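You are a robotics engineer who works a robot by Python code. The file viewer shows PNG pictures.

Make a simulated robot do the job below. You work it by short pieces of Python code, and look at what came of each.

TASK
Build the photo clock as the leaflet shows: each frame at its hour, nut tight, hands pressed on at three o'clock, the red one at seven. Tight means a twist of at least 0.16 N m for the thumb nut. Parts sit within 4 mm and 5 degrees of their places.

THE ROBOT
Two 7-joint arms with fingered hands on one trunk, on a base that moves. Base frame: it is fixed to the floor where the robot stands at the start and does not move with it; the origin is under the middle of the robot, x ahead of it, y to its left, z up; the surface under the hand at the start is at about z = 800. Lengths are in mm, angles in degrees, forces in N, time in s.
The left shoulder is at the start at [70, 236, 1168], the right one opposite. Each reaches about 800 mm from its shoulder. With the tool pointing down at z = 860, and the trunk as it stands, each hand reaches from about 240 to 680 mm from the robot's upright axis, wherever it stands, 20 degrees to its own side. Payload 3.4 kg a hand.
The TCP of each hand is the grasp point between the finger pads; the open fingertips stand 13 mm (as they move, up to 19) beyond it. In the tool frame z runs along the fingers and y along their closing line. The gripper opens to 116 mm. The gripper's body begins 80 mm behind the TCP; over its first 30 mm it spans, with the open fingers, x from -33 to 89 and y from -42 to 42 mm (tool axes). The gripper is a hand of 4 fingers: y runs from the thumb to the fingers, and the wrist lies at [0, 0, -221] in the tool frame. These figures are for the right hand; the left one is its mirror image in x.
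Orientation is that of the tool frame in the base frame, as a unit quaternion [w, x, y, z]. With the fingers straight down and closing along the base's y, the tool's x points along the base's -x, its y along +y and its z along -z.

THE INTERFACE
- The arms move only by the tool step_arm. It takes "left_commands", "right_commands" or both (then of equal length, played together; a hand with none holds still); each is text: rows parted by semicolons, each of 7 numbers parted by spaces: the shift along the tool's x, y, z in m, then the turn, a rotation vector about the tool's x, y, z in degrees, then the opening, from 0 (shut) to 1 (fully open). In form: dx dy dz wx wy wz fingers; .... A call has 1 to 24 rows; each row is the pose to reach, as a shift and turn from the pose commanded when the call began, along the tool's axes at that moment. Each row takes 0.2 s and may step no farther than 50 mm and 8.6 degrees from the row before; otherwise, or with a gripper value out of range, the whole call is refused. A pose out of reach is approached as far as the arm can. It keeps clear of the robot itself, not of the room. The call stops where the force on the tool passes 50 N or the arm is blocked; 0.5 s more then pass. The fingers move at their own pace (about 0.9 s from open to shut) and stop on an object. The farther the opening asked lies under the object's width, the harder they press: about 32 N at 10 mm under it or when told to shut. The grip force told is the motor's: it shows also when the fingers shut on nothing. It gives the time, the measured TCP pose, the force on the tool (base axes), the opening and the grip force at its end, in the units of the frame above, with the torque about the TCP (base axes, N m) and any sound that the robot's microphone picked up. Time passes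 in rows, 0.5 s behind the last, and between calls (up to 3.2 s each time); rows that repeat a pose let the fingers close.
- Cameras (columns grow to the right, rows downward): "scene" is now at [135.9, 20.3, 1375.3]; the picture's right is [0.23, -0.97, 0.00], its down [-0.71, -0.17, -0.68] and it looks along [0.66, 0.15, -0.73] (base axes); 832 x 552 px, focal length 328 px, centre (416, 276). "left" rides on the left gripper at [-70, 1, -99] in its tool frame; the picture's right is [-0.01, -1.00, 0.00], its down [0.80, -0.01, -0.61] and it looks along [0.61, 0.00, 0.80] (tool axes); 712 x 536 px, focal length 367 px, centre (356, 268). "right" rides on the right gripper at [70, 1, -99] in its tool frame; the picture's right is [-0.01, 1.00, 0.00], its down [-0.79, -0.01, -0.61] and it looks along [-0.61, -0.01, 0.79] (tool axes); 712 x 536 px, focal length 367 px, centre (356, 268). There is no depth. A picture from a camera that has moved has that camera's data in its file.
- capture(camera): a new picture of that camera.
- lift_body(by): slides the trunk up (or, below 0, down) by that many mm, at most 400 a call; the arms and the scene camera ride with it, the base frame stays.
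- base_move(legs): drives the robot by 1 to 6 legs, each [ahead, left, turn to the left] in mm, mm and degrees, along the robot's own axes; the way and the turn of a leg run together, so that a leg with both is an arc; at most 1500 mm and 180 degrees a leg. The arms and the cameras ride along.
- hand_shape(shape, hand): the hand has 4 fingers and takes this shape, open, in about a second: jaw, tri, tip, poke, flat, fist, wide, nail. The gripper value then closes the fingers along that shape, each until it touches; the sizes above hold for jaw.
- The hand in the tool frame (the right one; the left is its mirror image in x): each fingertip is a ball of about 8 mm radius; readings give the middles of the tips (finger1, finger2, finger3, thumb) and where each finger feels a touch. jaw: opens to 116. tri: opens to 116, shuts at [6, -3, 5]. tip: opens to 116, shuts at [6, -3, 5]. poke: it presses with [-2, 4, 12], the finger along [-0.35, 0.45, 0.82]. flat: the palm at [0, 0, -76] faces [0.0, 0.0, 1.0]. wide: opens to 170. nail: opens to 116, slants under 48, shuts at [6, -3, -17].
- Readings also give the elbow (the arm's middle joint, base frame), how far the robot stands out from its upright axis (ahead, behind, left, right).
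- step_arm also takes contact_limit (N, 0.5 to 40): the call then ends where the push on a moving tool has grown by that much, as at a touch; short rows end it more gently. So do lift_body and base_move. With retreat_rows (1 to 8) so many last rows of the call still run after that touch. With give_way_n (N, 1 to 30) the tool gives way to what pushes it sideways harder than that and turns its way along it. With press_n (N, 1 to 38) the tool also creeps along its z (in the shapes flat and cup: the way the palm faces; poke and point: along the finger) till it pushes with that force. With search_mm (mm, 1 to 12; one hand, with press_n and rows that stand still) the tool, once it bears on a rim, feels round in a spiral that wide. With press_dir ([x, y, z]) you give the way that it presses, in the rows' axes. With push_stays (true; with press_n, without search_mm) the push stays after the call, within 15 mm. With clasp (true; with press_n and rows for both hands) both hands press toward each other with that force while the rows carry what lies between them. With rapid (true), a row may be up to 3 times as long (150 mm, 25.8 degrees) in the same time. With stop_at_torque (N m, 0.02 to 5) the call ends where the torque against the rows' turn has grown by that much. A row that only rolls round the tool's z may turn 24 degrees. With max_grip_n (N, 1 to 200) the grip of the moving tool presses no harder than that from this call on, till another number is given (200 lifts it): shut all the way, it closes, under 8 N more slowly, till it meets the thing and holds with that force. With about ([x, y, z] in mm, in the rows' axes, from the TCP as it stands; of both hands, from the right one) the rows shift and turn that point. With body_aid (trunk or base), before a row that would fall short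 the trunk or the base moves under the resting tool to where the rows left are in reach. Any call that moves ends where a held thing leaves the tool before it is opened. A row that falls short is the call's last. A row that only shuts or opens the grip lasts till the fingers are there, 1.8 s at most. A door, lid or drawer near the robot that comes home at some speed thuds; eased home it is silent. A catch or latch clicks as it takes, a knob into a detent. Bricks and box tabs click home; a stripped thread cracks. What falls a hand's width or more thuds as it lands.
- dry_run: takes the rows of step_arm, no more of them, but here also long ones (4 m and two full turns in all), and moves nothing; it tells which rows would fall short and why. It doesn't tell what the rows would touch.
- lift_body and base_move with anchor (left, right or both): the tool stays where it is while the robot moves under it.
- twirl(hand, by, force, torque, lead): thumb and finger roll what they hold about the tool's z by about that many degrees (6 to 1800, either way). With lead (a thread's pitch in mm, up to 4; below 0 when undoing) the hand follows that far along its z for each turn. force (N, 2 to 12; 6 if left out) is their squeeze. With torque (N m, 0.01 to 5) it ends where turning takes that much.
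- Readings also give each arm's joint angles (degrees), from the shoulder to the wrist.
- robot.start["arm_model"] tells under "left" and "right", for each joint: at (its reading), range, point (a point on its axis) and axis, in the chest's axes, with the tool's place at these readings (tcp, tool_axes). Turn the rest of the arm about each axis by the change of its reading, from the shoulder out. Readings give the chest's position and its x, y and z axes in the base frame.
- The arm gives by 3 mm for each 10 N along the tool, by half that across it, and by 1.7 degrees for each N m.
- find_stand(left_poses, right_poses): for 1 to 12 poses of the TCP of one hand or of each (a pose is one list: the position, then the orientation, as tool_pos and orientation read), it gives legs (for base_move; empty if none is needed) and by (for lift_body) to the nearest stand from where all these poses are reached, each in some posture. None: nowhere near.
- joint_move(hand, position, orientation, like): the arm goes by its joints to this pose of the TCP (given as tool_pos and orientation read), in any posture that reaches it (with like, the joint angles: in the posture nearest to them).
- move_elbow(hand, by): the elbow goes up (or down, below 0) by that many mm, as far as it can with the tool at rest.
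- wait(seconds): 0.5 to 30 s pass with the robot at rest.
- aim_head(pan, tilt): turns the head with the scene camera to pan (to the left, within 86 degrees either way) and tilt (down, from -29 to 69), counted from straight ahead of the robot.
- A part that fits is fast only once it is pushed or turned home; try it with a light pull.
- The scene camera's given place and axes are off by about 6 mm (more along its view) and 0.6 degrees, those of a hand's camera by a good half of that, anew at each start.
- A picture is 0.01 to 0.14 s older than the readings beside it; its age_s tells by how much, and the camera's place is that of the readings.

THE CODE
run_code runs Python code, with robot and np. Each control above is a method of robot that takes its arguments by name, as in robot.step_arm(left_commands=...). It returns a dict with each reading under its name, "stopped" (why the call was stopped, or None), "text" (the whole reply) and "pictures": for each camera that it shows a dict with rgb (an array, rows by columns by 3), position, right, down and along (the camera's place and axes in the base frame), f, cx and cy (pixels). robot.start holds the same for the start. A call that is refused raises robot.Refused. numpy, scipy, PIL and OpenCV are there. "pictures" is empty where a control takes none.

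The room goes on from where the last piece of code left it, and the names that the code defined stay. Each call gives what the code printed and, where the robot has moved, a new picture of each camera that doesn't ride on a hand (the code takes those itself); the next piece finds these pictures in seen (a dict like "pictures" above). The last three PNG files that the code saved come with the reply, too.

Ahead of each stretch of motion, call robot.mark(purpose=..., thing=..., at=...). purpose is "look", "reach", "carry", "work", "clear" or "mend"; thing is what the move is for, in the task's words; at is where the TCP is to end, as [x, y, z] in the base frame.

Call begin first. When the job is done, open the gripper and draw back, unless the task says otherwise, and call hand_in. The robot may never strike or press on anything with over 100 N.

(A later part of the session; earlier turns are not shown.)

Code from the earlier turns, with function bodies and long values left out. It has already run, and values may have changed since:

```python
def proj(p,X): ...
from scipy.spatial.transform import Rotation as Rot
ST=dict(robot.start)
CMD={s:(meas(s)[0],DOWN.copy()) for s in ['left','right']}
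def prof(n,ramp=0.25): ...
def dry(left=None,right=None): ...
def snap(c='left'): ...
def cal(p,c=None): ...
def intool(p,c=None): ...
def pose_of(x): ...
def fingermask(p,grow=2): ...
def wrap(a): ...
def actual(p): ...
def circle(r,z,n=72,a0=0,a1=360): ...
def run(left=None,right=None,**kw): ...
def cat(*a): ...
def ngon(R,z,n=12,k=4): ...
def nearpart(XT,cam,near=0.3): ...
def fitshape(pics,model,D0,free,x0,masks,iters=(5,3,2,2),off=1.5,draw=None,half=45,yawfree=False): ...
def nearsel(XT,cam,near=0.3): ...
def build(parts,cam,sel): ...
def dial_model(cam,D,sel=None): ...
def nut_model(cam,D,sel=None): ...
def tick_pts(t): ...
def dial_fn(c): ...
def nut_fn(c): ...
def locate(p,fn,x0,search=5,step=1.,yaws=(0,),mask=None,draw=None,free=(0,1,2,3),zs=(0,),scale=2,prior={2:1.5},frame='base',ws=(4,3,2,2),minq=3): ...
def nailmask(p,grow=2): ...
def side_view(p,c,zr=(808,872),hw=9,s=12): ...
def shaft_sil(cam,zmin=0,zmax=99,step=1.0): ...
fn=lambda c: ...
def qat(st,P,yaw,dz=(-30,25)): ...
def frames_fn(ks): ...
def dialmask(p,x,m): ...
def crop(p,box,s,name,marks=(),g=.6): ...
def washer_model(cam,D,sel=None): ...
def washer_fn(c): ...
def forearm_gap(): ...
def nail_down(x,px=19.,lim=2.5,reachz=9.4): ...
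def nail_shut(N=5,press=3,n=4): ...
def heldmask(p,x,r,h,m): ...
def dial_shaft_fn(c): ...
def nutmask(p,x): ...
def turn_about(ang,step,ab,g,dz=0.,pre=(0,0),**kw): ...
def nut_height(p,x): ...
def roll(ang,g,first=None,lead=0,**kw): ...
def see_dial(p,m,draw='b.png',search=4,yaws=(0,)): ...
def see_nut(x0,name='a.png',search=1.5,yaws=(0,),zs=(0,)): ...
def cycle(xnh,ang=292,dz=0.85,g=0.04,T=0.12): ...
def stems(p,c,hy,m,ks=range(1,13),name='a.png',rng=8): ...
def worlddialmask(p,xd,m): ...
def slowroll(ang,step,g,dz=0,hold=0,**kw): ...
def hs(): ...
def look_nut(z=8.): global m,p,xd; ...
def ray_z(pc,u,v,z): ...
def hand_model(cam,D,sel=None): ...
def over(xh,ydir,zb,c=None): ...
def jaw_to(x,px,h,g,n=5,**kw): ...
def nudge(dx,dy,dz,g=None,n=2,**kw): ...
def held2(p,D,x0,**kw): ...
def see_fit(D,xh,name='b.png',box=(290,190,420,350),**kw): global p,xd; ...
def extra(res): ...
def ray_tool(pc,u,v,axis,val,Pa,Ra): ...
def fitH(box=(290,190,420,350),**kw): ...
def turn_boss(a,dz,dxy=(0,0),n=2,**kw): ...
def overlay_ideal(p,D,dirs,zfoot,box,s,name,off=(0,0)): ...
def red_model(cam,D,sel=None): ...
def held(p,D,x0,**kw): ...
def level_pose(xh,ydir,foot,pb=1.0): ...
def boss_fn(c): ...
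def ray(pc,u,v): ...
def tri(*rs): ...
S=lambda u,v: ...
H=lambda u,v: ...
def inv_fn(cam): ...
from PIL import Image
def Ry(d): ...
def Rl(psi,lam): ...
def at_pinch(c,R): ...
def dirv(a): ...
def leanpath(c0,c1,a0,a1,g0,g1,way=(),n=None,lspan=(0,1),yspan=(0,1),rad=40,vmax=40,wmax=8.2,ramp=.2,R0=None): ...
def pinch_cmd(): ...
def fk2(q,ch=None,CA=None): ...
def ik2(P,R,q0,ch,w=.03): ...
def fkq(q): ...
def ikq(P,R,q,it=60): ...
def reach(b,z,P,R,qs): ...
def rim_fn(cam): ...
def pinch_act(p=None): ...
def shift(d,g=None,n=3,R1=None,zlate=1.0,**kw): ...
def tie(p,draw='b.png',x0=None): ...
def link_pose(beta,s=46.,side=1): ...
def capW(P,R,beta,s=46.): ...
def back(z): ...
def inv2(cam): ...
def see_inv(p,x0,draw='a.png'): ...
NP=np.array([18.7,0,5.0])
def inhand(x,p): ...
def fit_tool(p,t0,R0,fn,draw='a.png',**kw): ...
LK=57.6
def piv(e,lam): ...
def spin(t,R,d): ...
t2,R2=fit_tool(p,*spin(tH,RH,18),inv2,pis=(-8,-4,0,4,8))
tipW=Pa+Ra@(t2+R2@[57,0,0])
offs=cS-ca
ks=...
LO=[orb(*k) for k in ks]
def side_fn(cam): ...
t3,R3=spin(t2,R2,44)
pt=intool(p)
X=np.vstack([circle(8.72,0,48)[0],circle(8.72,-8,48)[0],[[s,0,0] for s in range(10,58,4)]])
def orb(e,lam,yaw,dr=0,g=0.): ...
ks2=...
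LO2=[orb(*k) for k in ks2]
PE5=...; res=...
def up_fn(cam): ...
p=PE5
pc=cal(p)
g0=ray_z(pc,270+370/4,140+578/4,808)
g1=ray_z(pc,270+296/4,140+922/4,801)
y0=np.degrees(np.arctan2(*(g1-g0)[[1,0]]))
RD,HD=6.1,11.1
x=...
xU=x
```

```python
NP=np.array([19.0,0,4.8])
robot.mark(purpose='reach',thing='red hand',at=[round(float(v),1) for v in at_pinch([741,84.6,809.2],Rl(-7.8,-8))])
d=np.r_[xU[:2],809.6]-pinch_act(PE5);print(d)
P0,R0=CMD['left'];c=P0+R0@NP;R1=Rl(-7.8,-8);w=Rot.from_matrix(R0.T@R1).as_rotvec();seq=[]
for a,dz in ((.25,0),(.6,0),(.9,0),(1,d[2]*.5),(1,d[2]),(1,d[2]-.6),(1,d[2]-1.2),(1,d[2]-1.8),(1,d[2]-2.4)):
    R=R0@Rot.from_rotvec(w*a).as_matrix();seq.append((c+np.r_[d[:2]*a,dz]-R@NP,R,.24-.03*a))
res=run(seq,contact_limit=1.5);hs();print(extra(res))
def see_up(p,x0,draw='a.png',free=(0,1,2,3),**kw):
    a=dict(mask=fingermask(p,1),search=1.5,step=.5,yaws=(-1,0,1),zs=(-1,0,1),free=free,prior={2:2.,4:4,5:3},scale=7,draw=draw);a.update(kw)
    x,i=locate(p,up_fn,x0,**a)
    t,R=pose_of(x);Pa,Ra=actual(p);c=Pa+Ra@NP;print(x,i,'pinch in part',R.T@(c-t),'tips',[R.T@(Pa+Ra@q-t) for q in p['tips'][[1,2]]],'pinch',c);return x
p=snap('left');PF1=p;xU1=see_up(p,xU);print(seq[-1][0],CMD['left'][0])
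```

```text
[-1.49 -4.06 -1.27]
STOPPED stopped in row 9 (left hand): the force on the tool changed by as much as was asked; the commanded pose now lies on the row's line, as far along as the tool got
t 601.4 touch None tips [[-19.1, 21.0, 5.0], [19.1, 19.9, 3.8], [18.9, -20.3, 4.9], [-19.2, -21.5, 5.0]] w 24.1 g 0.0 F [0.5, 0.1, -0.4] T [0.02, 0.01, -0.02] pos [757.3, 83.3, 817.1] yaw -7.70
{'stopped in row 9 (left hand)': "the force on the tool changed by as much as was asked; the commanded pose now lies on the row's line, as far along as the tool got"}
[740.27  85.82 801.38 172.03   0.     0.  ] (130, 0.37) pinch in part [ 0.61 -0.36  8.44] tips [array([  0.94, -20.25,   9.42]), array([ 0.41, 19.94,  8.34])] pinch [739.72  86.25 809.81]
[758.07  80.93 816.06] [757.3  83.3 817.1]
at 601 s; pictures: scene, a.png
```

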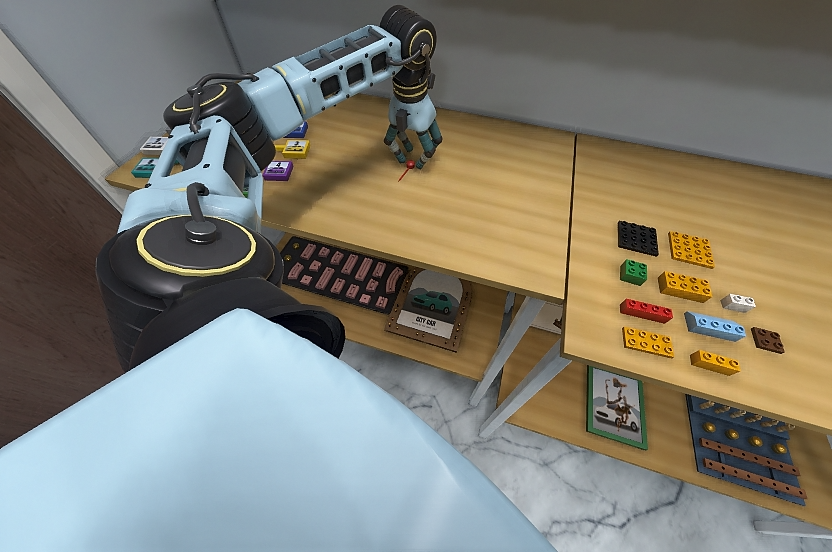

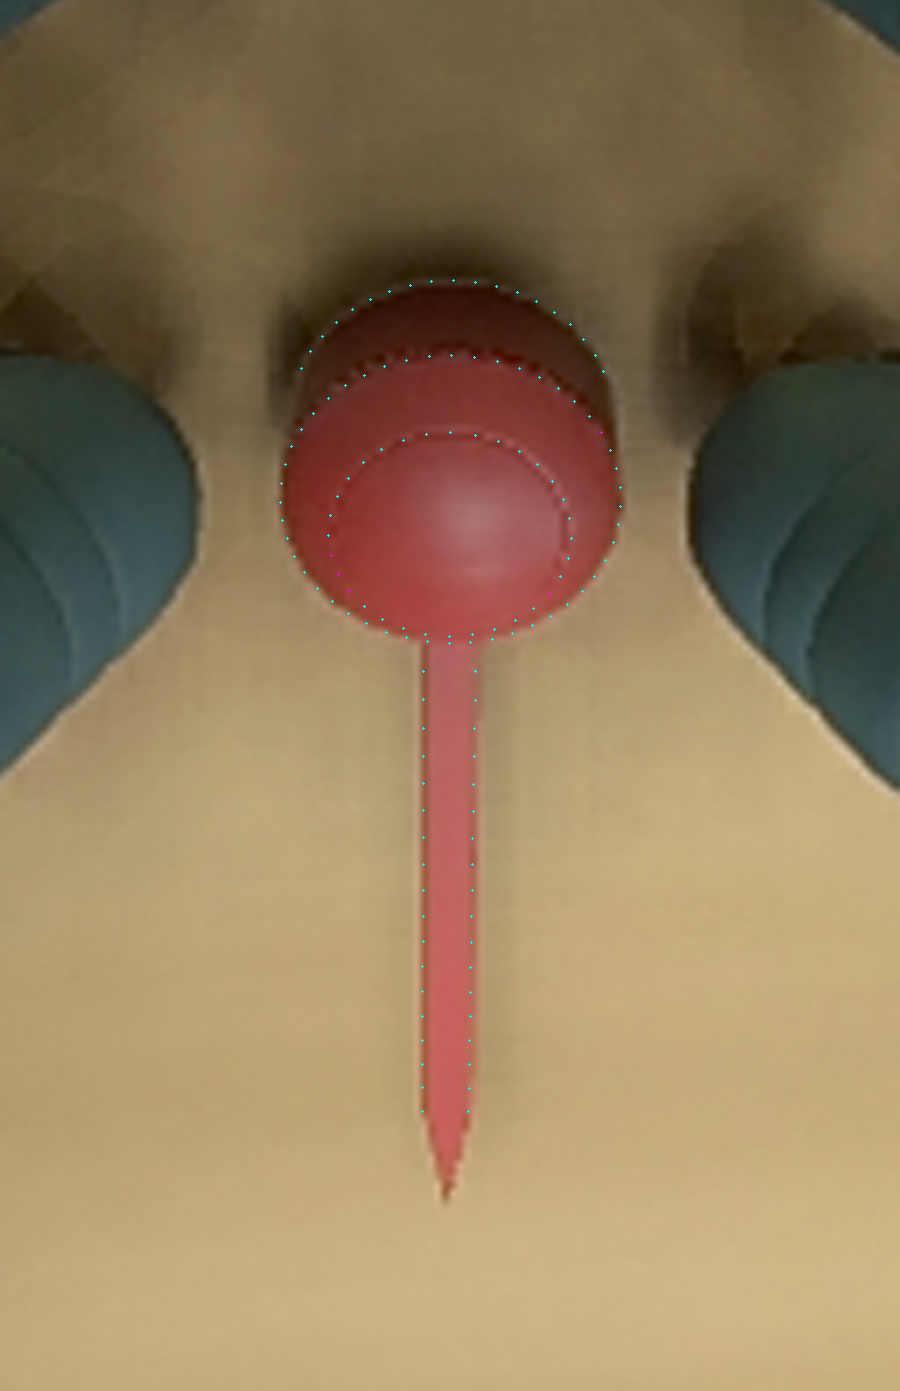

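```python
P0,R0=CMD['left']
res=run([(P0,R0,.16),(P0,R0,0.)],max_grip_n=2.0);hs();print(extra(res))
p=snap('left');PF2=p;xU2=see_up(p,xU1,free=(0,1,2,3,4,5))
crop(p,(290,220,420,390),7,'b.png',marks=[(proj(intool(p),[NP]),(0,255,255))])
```

```text
t 603.9 touch [None, [19.1, 10.4, 8.2], [19.6, -8.2, 6.8], None] tips [[-18.8, 5.9, 5.3], [19.1, 15.5, 4.4], [18.7, -13.9, 4.0], [-19.4, -6.7, 4.8]] w 2.6 g 1.8 F [-0.6, 0.7, 1.2] T [0.0, 0.01, 0.01] pos [757.2, 82.9, 817.3] yaw -7.70
{'left_mean force': [-0.13, 0.18, 0.7], 'right_mean force': [0.09, -0.1, 0.07]}
[742.21  84.9  802.66 171.94   0.94  -0.07] (102, 0.37) pinch in part [1.42 0.39 7.23] tips [array([  1.68, -15.1 ,   7.64]), array([ 1.13, 14.29,  8.04])] pinch [740.63  84.72 809.87]
at 604 s; pictures: scene, a.png, b.png
```

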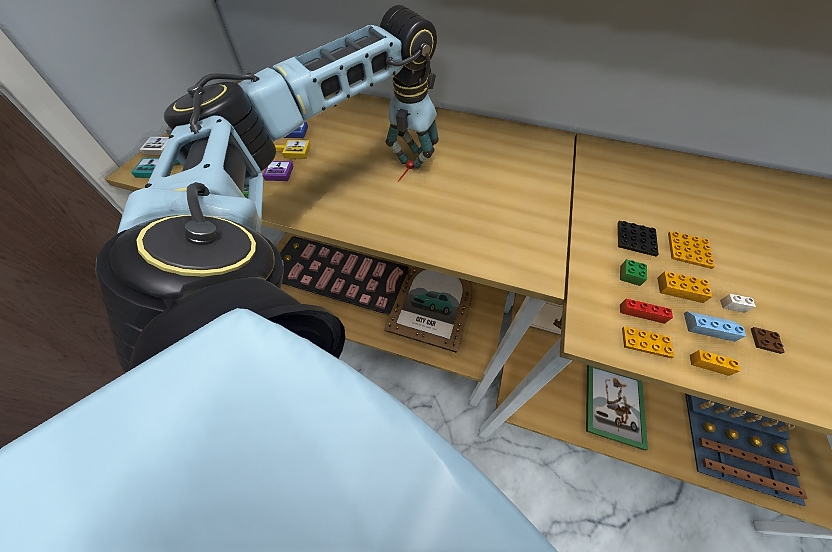

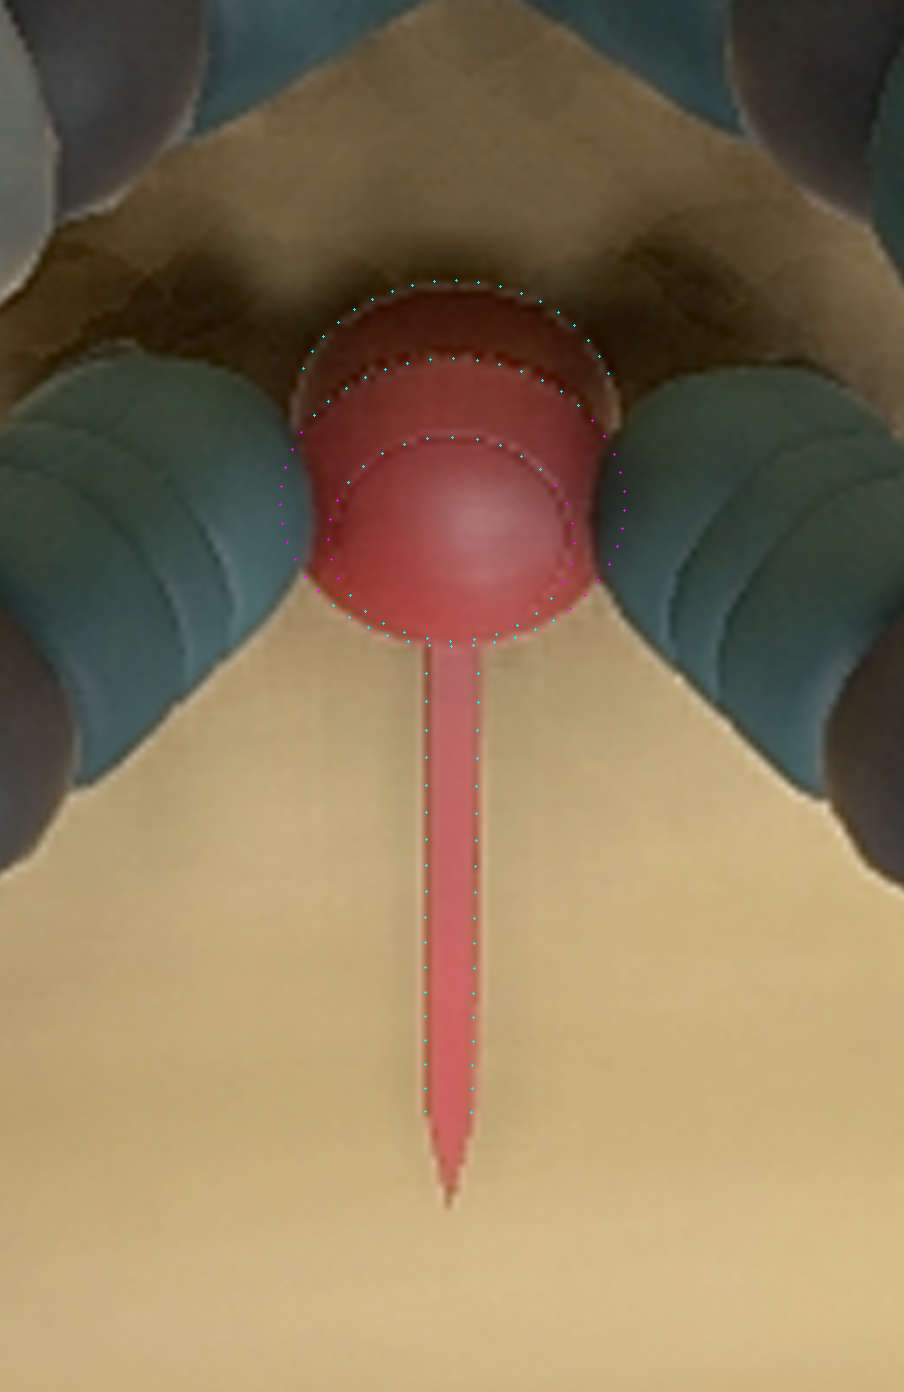

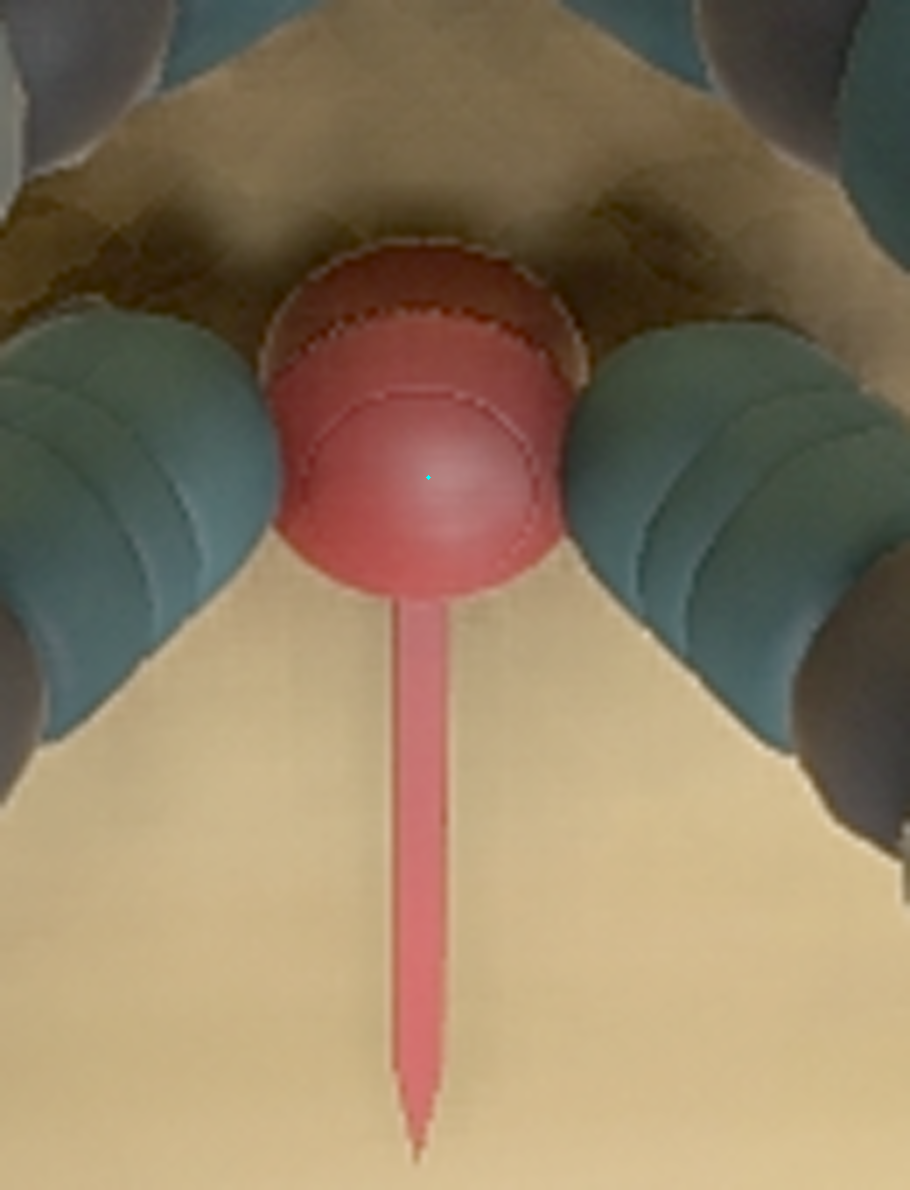

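```python
P0,R0=CMD['left'];c=P0+R0@NP;R1=Rl(-7.8,-61)
seq=[(P0+[0,0,.5],R0,.26)]
for k,a in enumerate(prof(8,.2)):
    R=Rl(-7.8,-8-53*a);seq.append((c+[0,0,min(4,1.5+1.2*k)]-R@NP,R,.26))
print(dry(seq).split('\n')[0],max(np.degrees(Rot.from_matrix(a[1].T@b[1]).magnitude()) for a,b in zip(seq,seq[1:])))
robot.mark(purpose='mend',thing='red hand',at=[round(float(v),1) for v in at_pinch([741,84.6,808.2],R1)])
res=run(seq);hs();print(extra(res),ST['left_joint angles'])
p=snap('left');PF3=p;xU3=see_up(p,np.r_[741.3,85,800.5,172,0,0],search=3)
Image.fromarray(p['rgb']).resize((1068,804),Image.LANCZOS).save('b.png')
```

```text
every row is in reach 7.622163828975299
t 608.1 touch None tips [[-19.4, 23.1, 5.5], [19.2, 23.2, 5.0], [18.3, -23.6, 5.5], [-18.9, -22.9, 5.3]] w 30.3 g 0.0 F [-0.2, 0.8, -0.2] T [-0.01, 0.0, -0.01] pos [746.0, 84.2, 832.5] yaw -7.97
{} [-24.2, 49.1, 26.5, 122.5, -158.1, 54.1, -51.6]
[738.87  84.91 801.76 171.24   0.     0.  ] (123, 0.16) pinch in part [-1.5  -0.61 11.97] tips [array([ -1.31, -23.81,  11.68]), array([-2.72, 22.97, 12.25])] pinch [740.44  85.29 813.72]
at 608 s; pictures: scene, a.png, b.png
```

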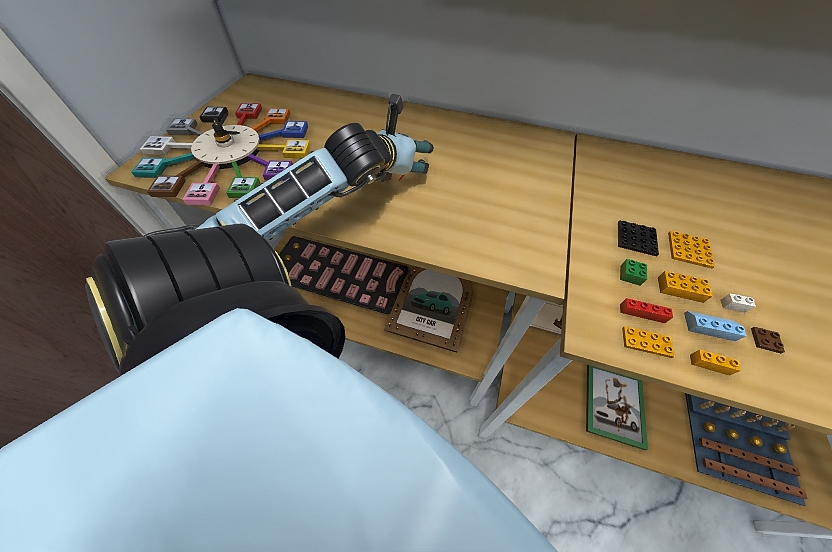

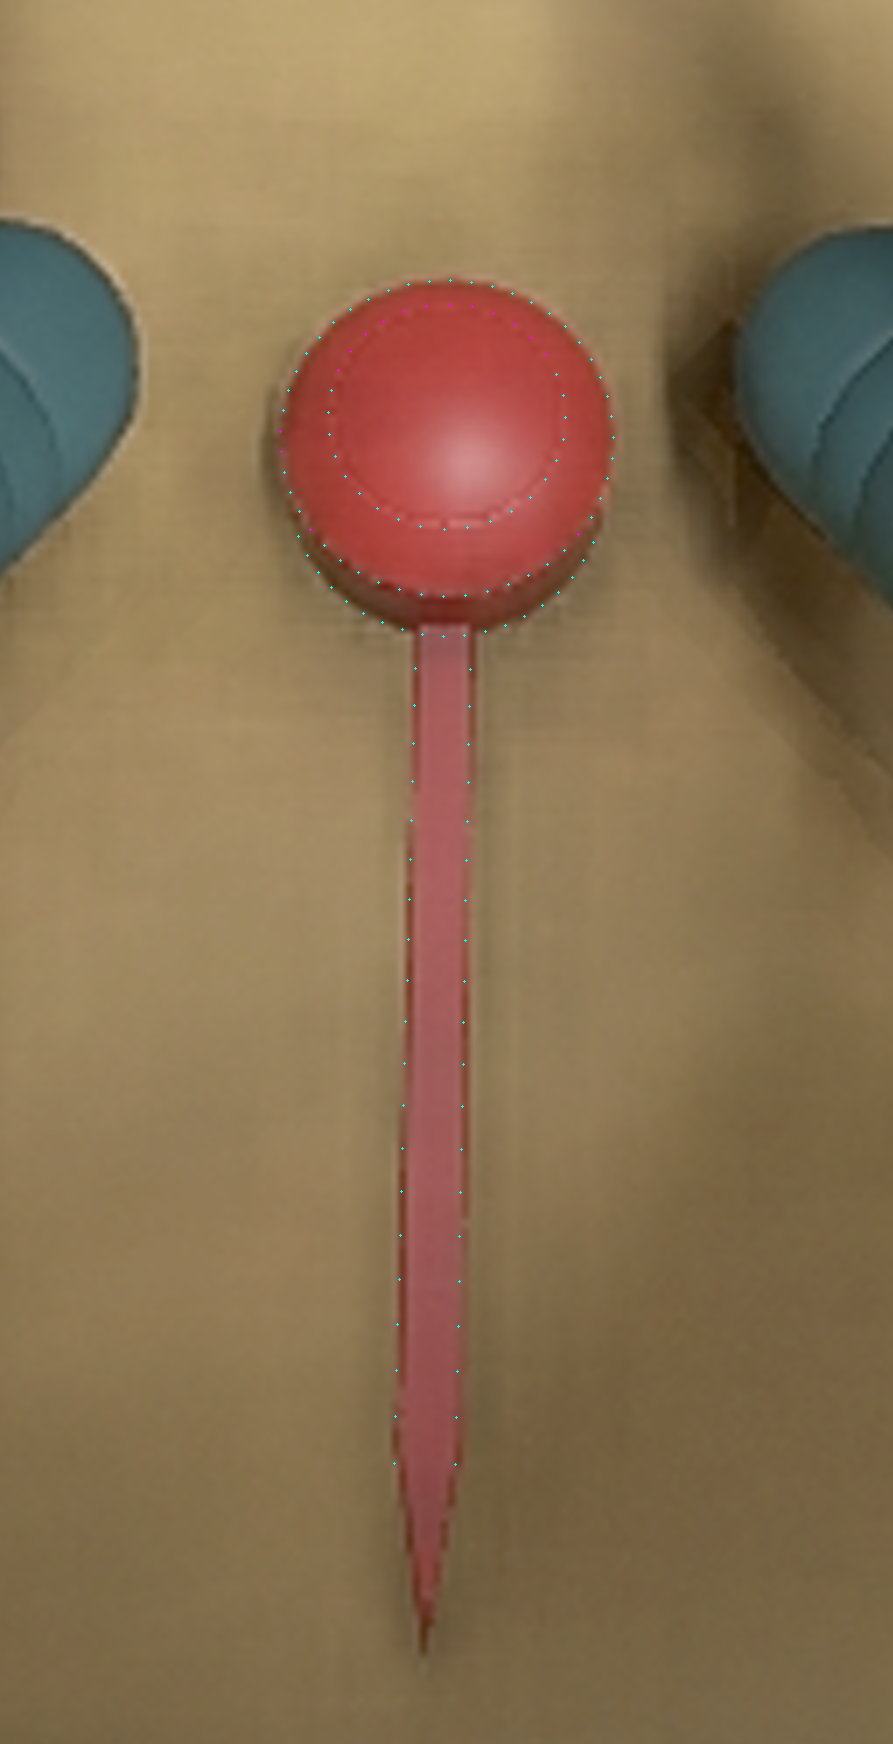

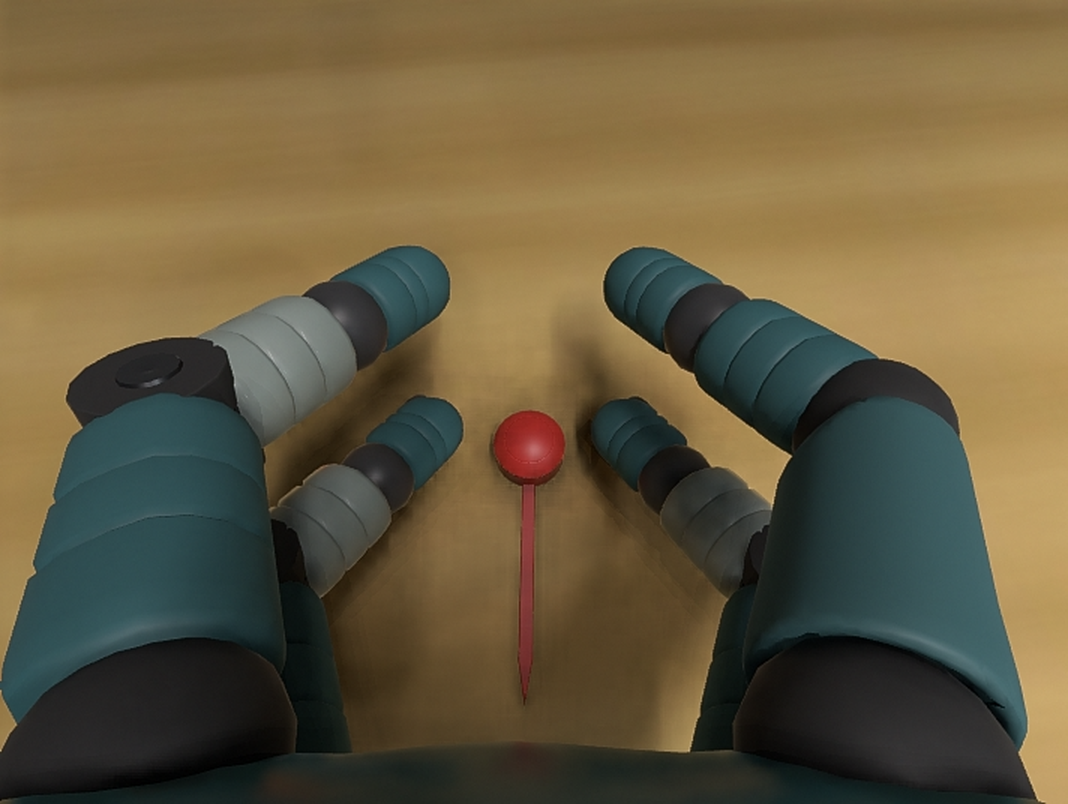

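```python
print(ST['left_elbow'])
P0,R0=CMD['left'];t,R=pose_of(xU3);d=R@np.array([1.3,.6,0])
seq=[(P0+d*min(1,(k+1)/2)+[0,0,-z],R0,g) for k,(z,g) in enumerate(((1.2,.24),(2.4,.22),(3.4,.21),(4.1,.21),(4.7,.21),(5.3,.21),(5.9,.21),(6.5,.21),(7.1,.21),(7.7,.21)))]
res=run(seq,contact_limit=1.8);hs();print(extra(res))
p=snap('left');PF4=p;xU4=see_up(p,xU3)
crop(p,(290,220,420,340),8,'b.png',marks=[(proj(intool(p),[NP]),(0,255,255))])
```

```text
[307.4, 281.6, 874.1]
STOPPED stopped in row 9 (left hand): the force on the tool changed by as much as was asked; the commanded pose now lies on the row's line, as far along as the tool got
t 610.5 touch [None, [23.2, 20.5, 14.2], [22.9, -20.8, 13.5], None] tips [[-18.6, 20.1, 4.2], [19.5, 19.2, 4.5], [18.7, -19.6, 4.2], [-18.7, -21.0, 5.0]] w 25.2 g 0.1 F [0.0, 0.6, 0.8] T [0.01, -0.02, -0.02] pos [744.6, 84.0, 827.5] yaw -8.30
{'stopped in row 9 (left hand)': "the force on the tool changed by as much as was asked; the commanded pose now lies on the row's line, as far along as the tool got"}
[739.39  84.6  800.86 171.25   0.     0.  ] (125, 0.26) pinch in part [ 0.55 -0.7   6.41] tips [array([  1.26, -19.89,   6.09]), array([ 0.72, 18.9 ,  6.98])] pinch [738.96  85.37 807.27]
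at 611 s; pictures: scene, a.png, b.png
```

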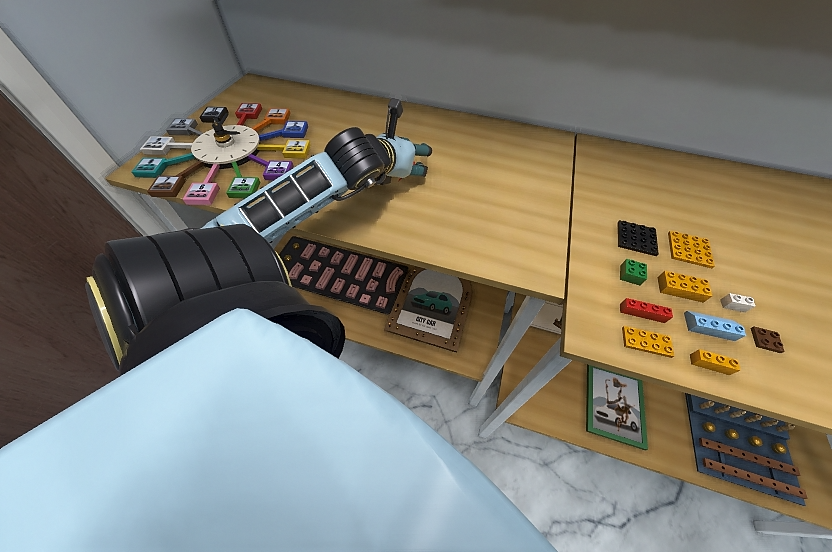

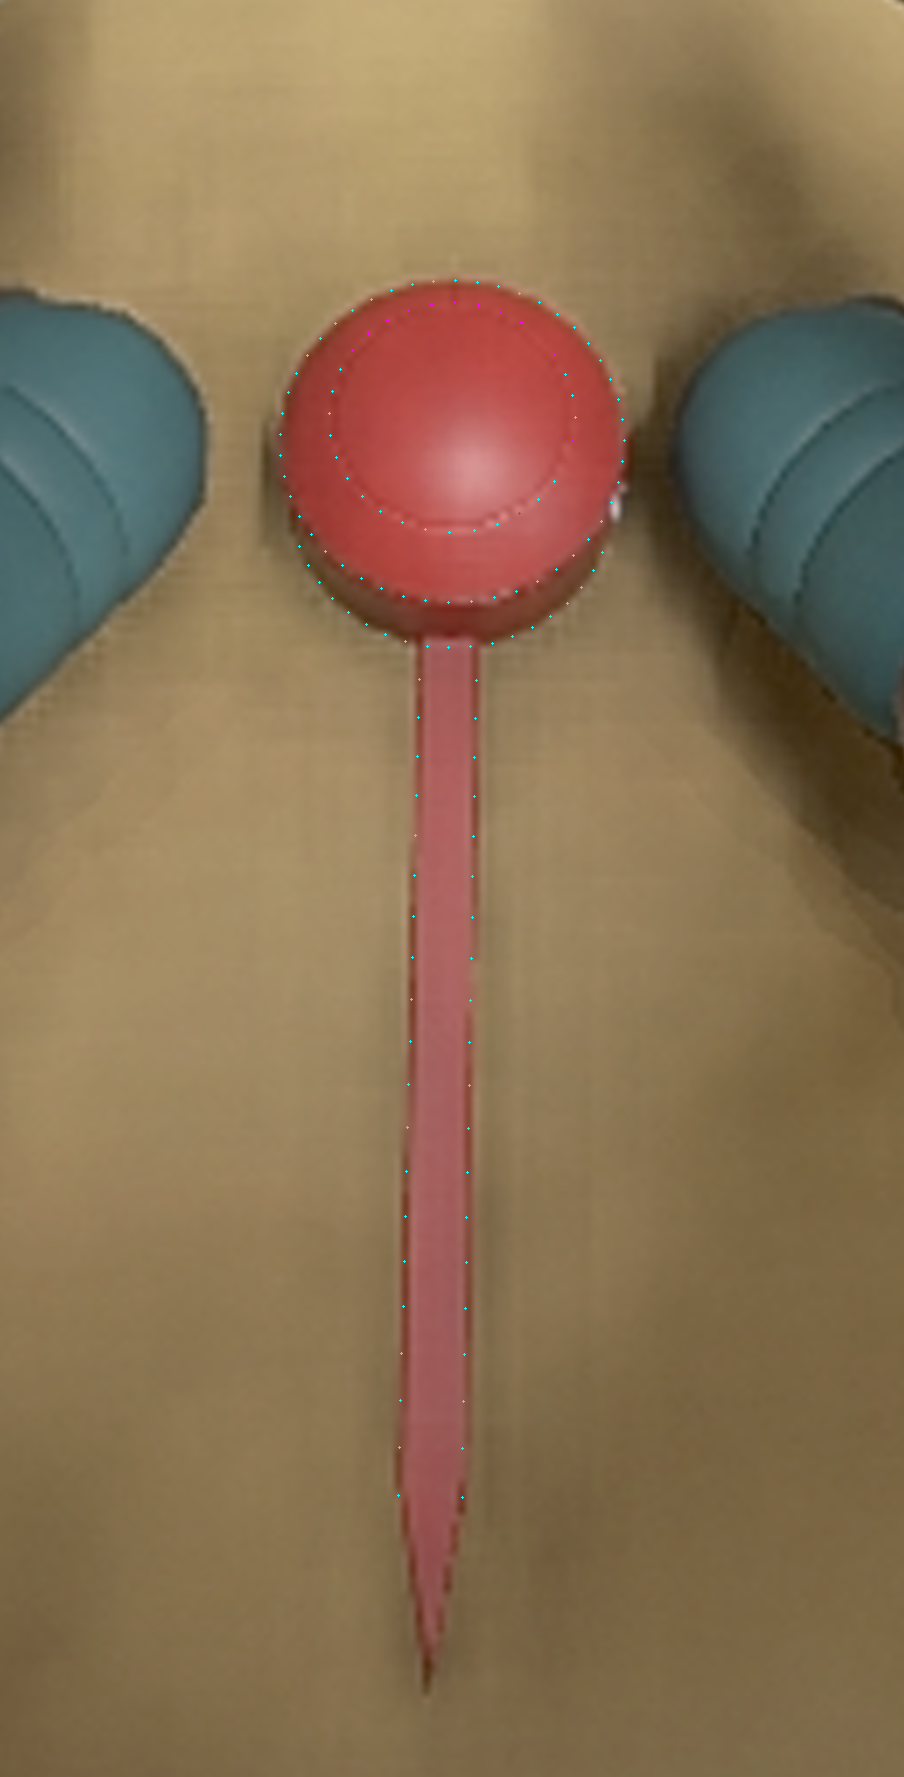

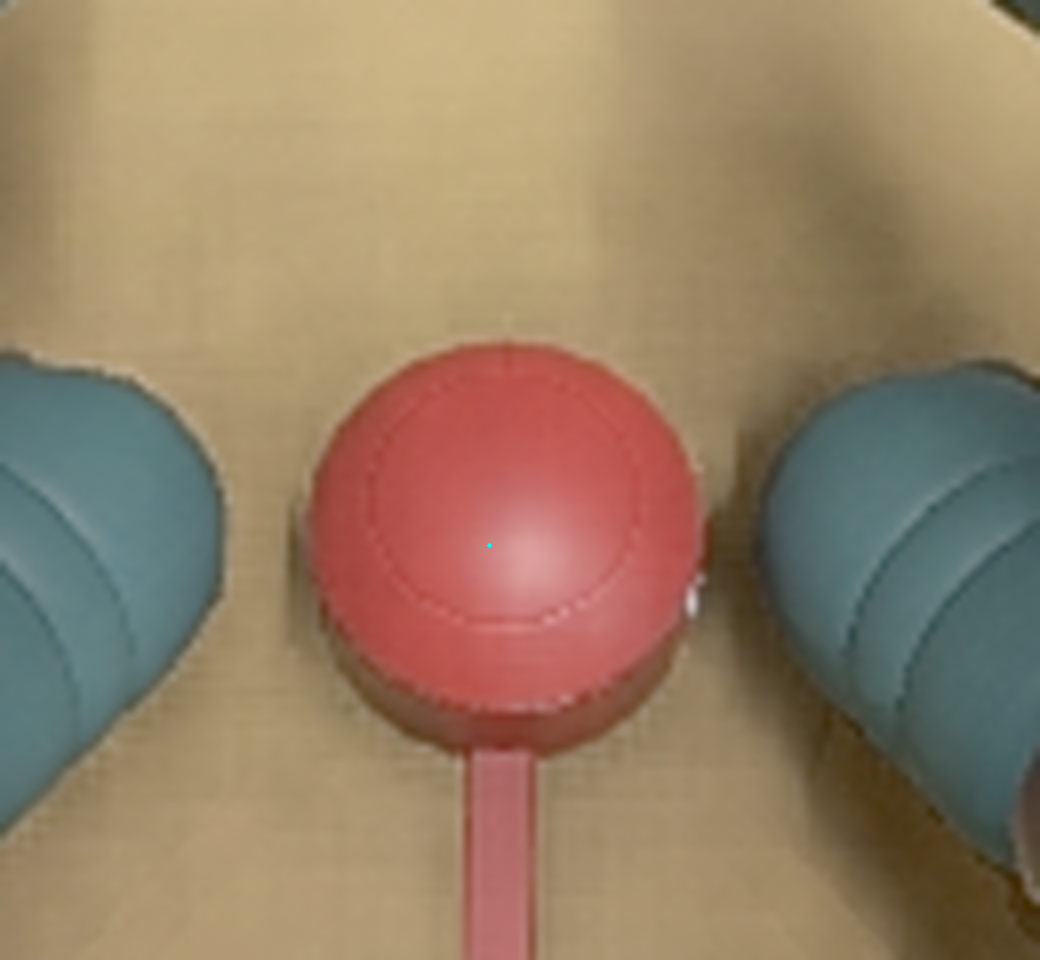

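```python
P0,R0=CMD['left']
robot.mark(purpose='reach',thing='red hand',at=[round(float(v),1) for v in P0])
res=run([(P0,R0,.16),(P0,R0,0.)],max_grip_n=2.0);hs();print(extra(res))
p=snap('left');PF5=p;xU5=see_up(p,xU4,free=(0,1,2,3,4,5))
crop(p,(290,220,420,340),8,'b.png',marks=[(proj(intool(p),[NP]),(0,255,255))])
```

```text
t 616.5 touch [None, [21.0, 13.1, 8.7], [20.7, -11.0, 6.5], None] tips [[-19.0, 14.1, 3.7], [19.8, 16.0, 3.0], [19.1, -15.8, 4.0], [-19.6, -15.7, 3.9]] w 19.2 g 2.0 F [0.2, 0.5, 0.9] T [0.01, 0.01, 0.02] pos [744.9, 83.8, 827.5] yaw -8.30
{'left_mean force': [-0.37, 0.17, 1.4], 'right_mean force': [0.03, -0.08, -0.02]}
[739.64  85.25 800.7  170.92  -0.28  -0.62] (109, 0.3) pinch in part [0.42 0.06 6.56] tips [array([  2.65, -15.91,   6.52]), array([ 0.9 , 15.86,  7.05])] pinch [739.23  85.18 807.26]
at 617 s; pictures: scene, a.png, b.png
```

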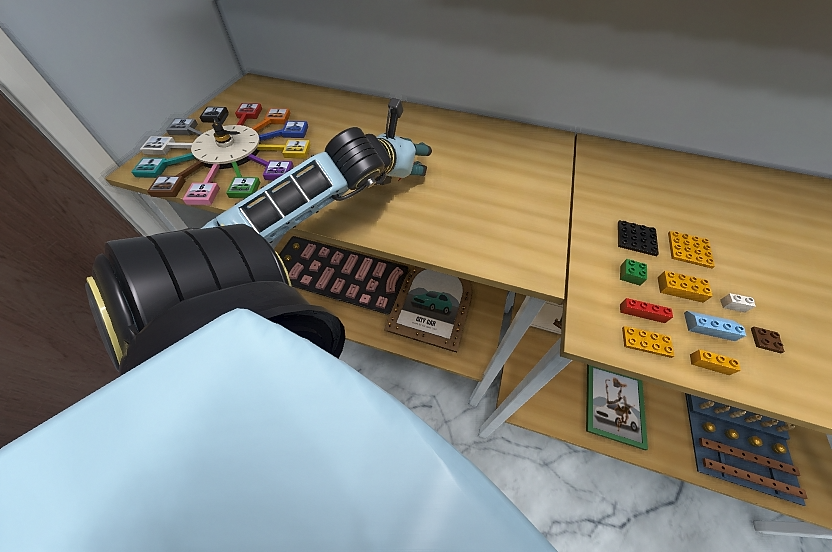

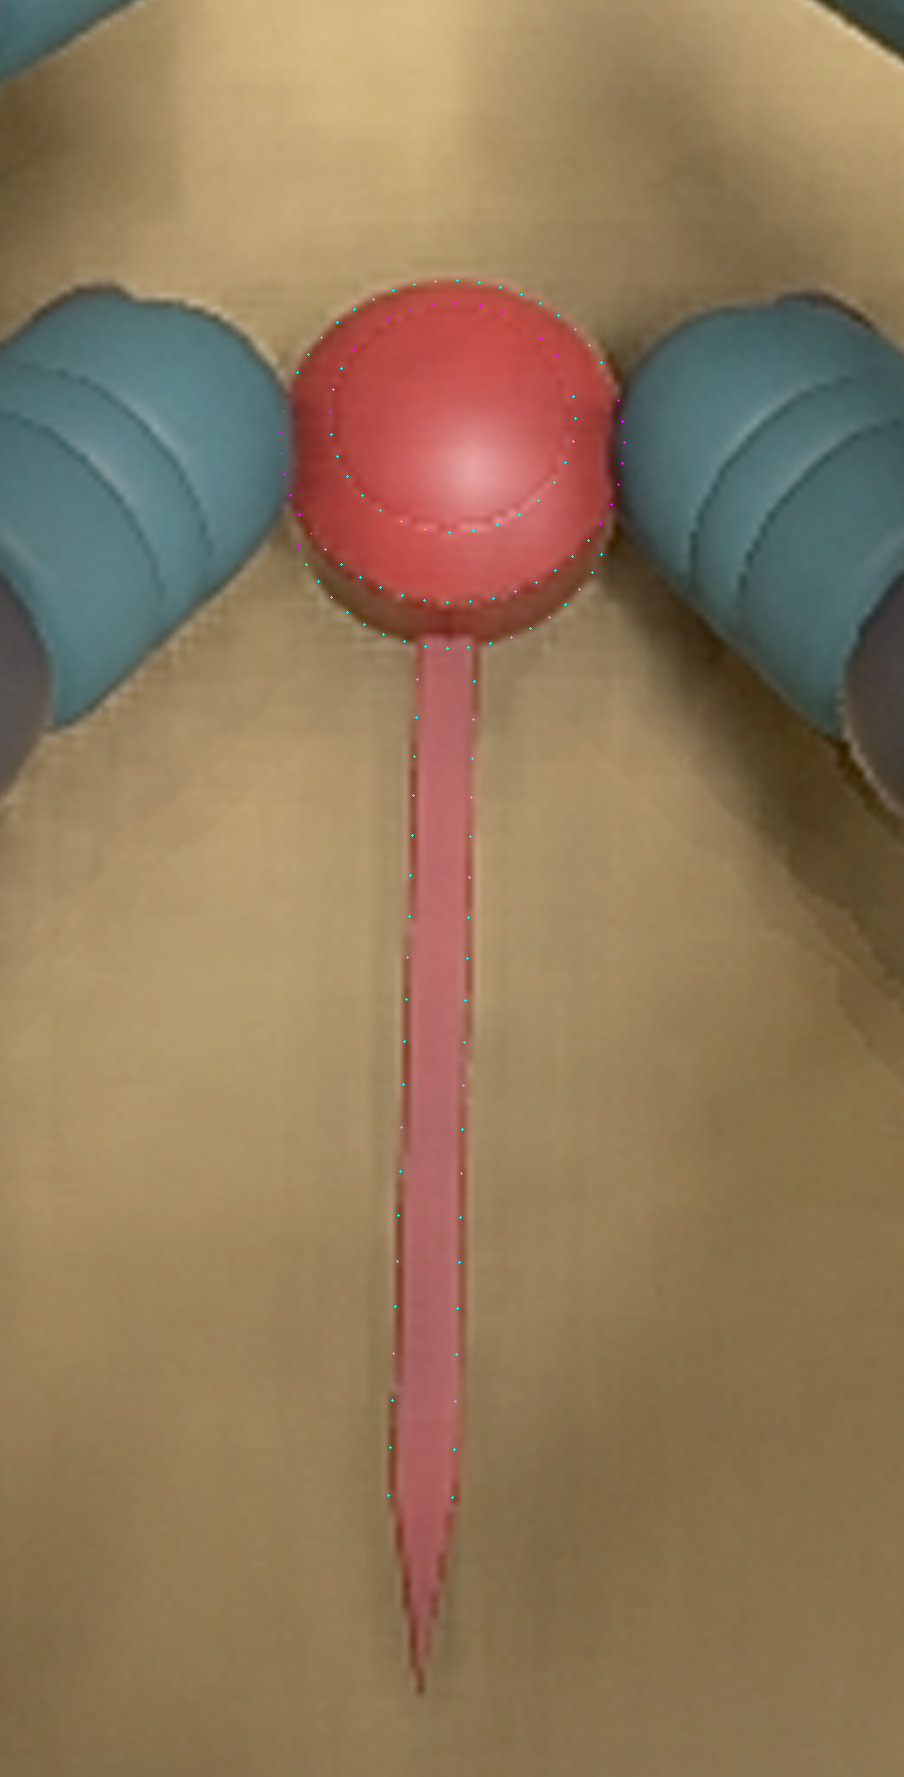

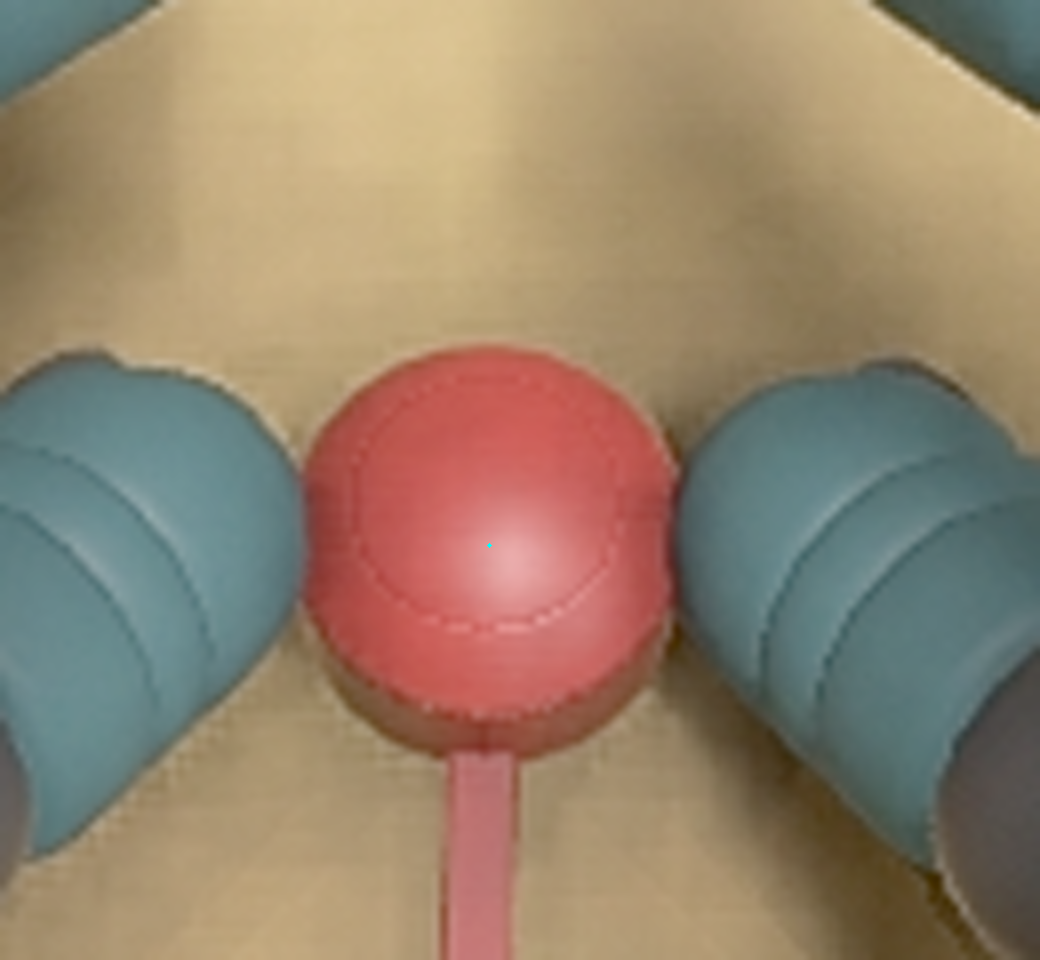

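```python
tH,RH=inhand(xU5,PF5);print(tH,RH)
c0=pinch_cmd();SHF=np.array([661.0,477.5]);HY=-12.3+ (wrap(-8.3+180-xU5[3]));print('hand yaw at hub',HY)
E1=np.r_[SHF-dirv(HY)[:2]*16,880.]
LC=leanpath(c0,E1,(-8.3,-61),(HY,-61),0,0,way=[c0+[0,5,28],(700,230,840),(655,400,880)],rad=30,vmax=31,ramp=.3)
print(len(LC),dry(LC).split('\n')[0])
print([(P+R@NP).round(0).tolist() for P,R,g in LC])
robot.mark(purpose='carry',thing='red hand',at=[round(float(v),1) for v in at_pinch(np.r_[SHF,866],Rl(HY,-61))])
P0,R0=CMD['left']
res=run([(P0+[0,0,z],R0,0.) for z in (.6,1.2,2,3.5,5)]);hs();print(extra(res))
p=snap('left');PF6=p;xU6=see_up(p,xU5+[0,0,4,0,0,0],free=(0,1,2,3,4,5))
crop(p,(290,220,420,340),8,'b.png',marks=[(proj(intool(p),[NP]),(0,255,255))])
```

```text
[24.55  0.13  8.31] [[ 0.48  0.02 -0.88]
 [ 0.02 -1.   -0.01]
 [-0.88 -0.01 -0.48]]
hand yaw at hub -11.52236504219464
18 every row is in reach
[[740.0, 86.0, 815.0], [738.0, 92.0, 828.0], [734.0, 110.0, 837.0], [727.0, 135.0, 838.0], [719.0, 162.0, 838.0], [711.0, 191.0, 839.0], [703.0, 219.0, 840.0], [695.0, 247.0, 844.0], [688.0, 275.0, 851.0], [681.0, 303.0, 857.0], [673.0, 331.0, 864.0], [666.0, 359.0, 870.0], [659.0, 387.0, 876.0], [654.0, 415.0, 880.0], [650.0, 440.0, 880.0], [648.0, 460.0, 880.0], [646.0, 474.0, 880.0], [645.0, 481.0, 880.0]]
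t 620.0 touch [None, [19.0, 9.2, 5.1], [18.8, -8.9, 5.2], None] tips [[-19.0, 14.1, 3.7], [19.8, 16.0, 3.0], [19.1, -15.8, 4.0], [-19.6, -15.7, 3.9]] w 18.9 g 1.8 F [0.7, -0.4, -0.2] T [0.02, 0.02, -0.01] pos [743.5, 85.7, 831.9] yaw -7.97
{}
[738.86  84.94 805.45 171.23   0.95  -0.79] (107, 0.25) pinch in part [0.78 0.05 7.56] tips [array([  2.95, -15.93,   7.52]), array([ 1.32, 15.85,  8.11])] pinch [737.94  84.93 812.99]
at 620 s; pictures: scene, a.png, b.png
```

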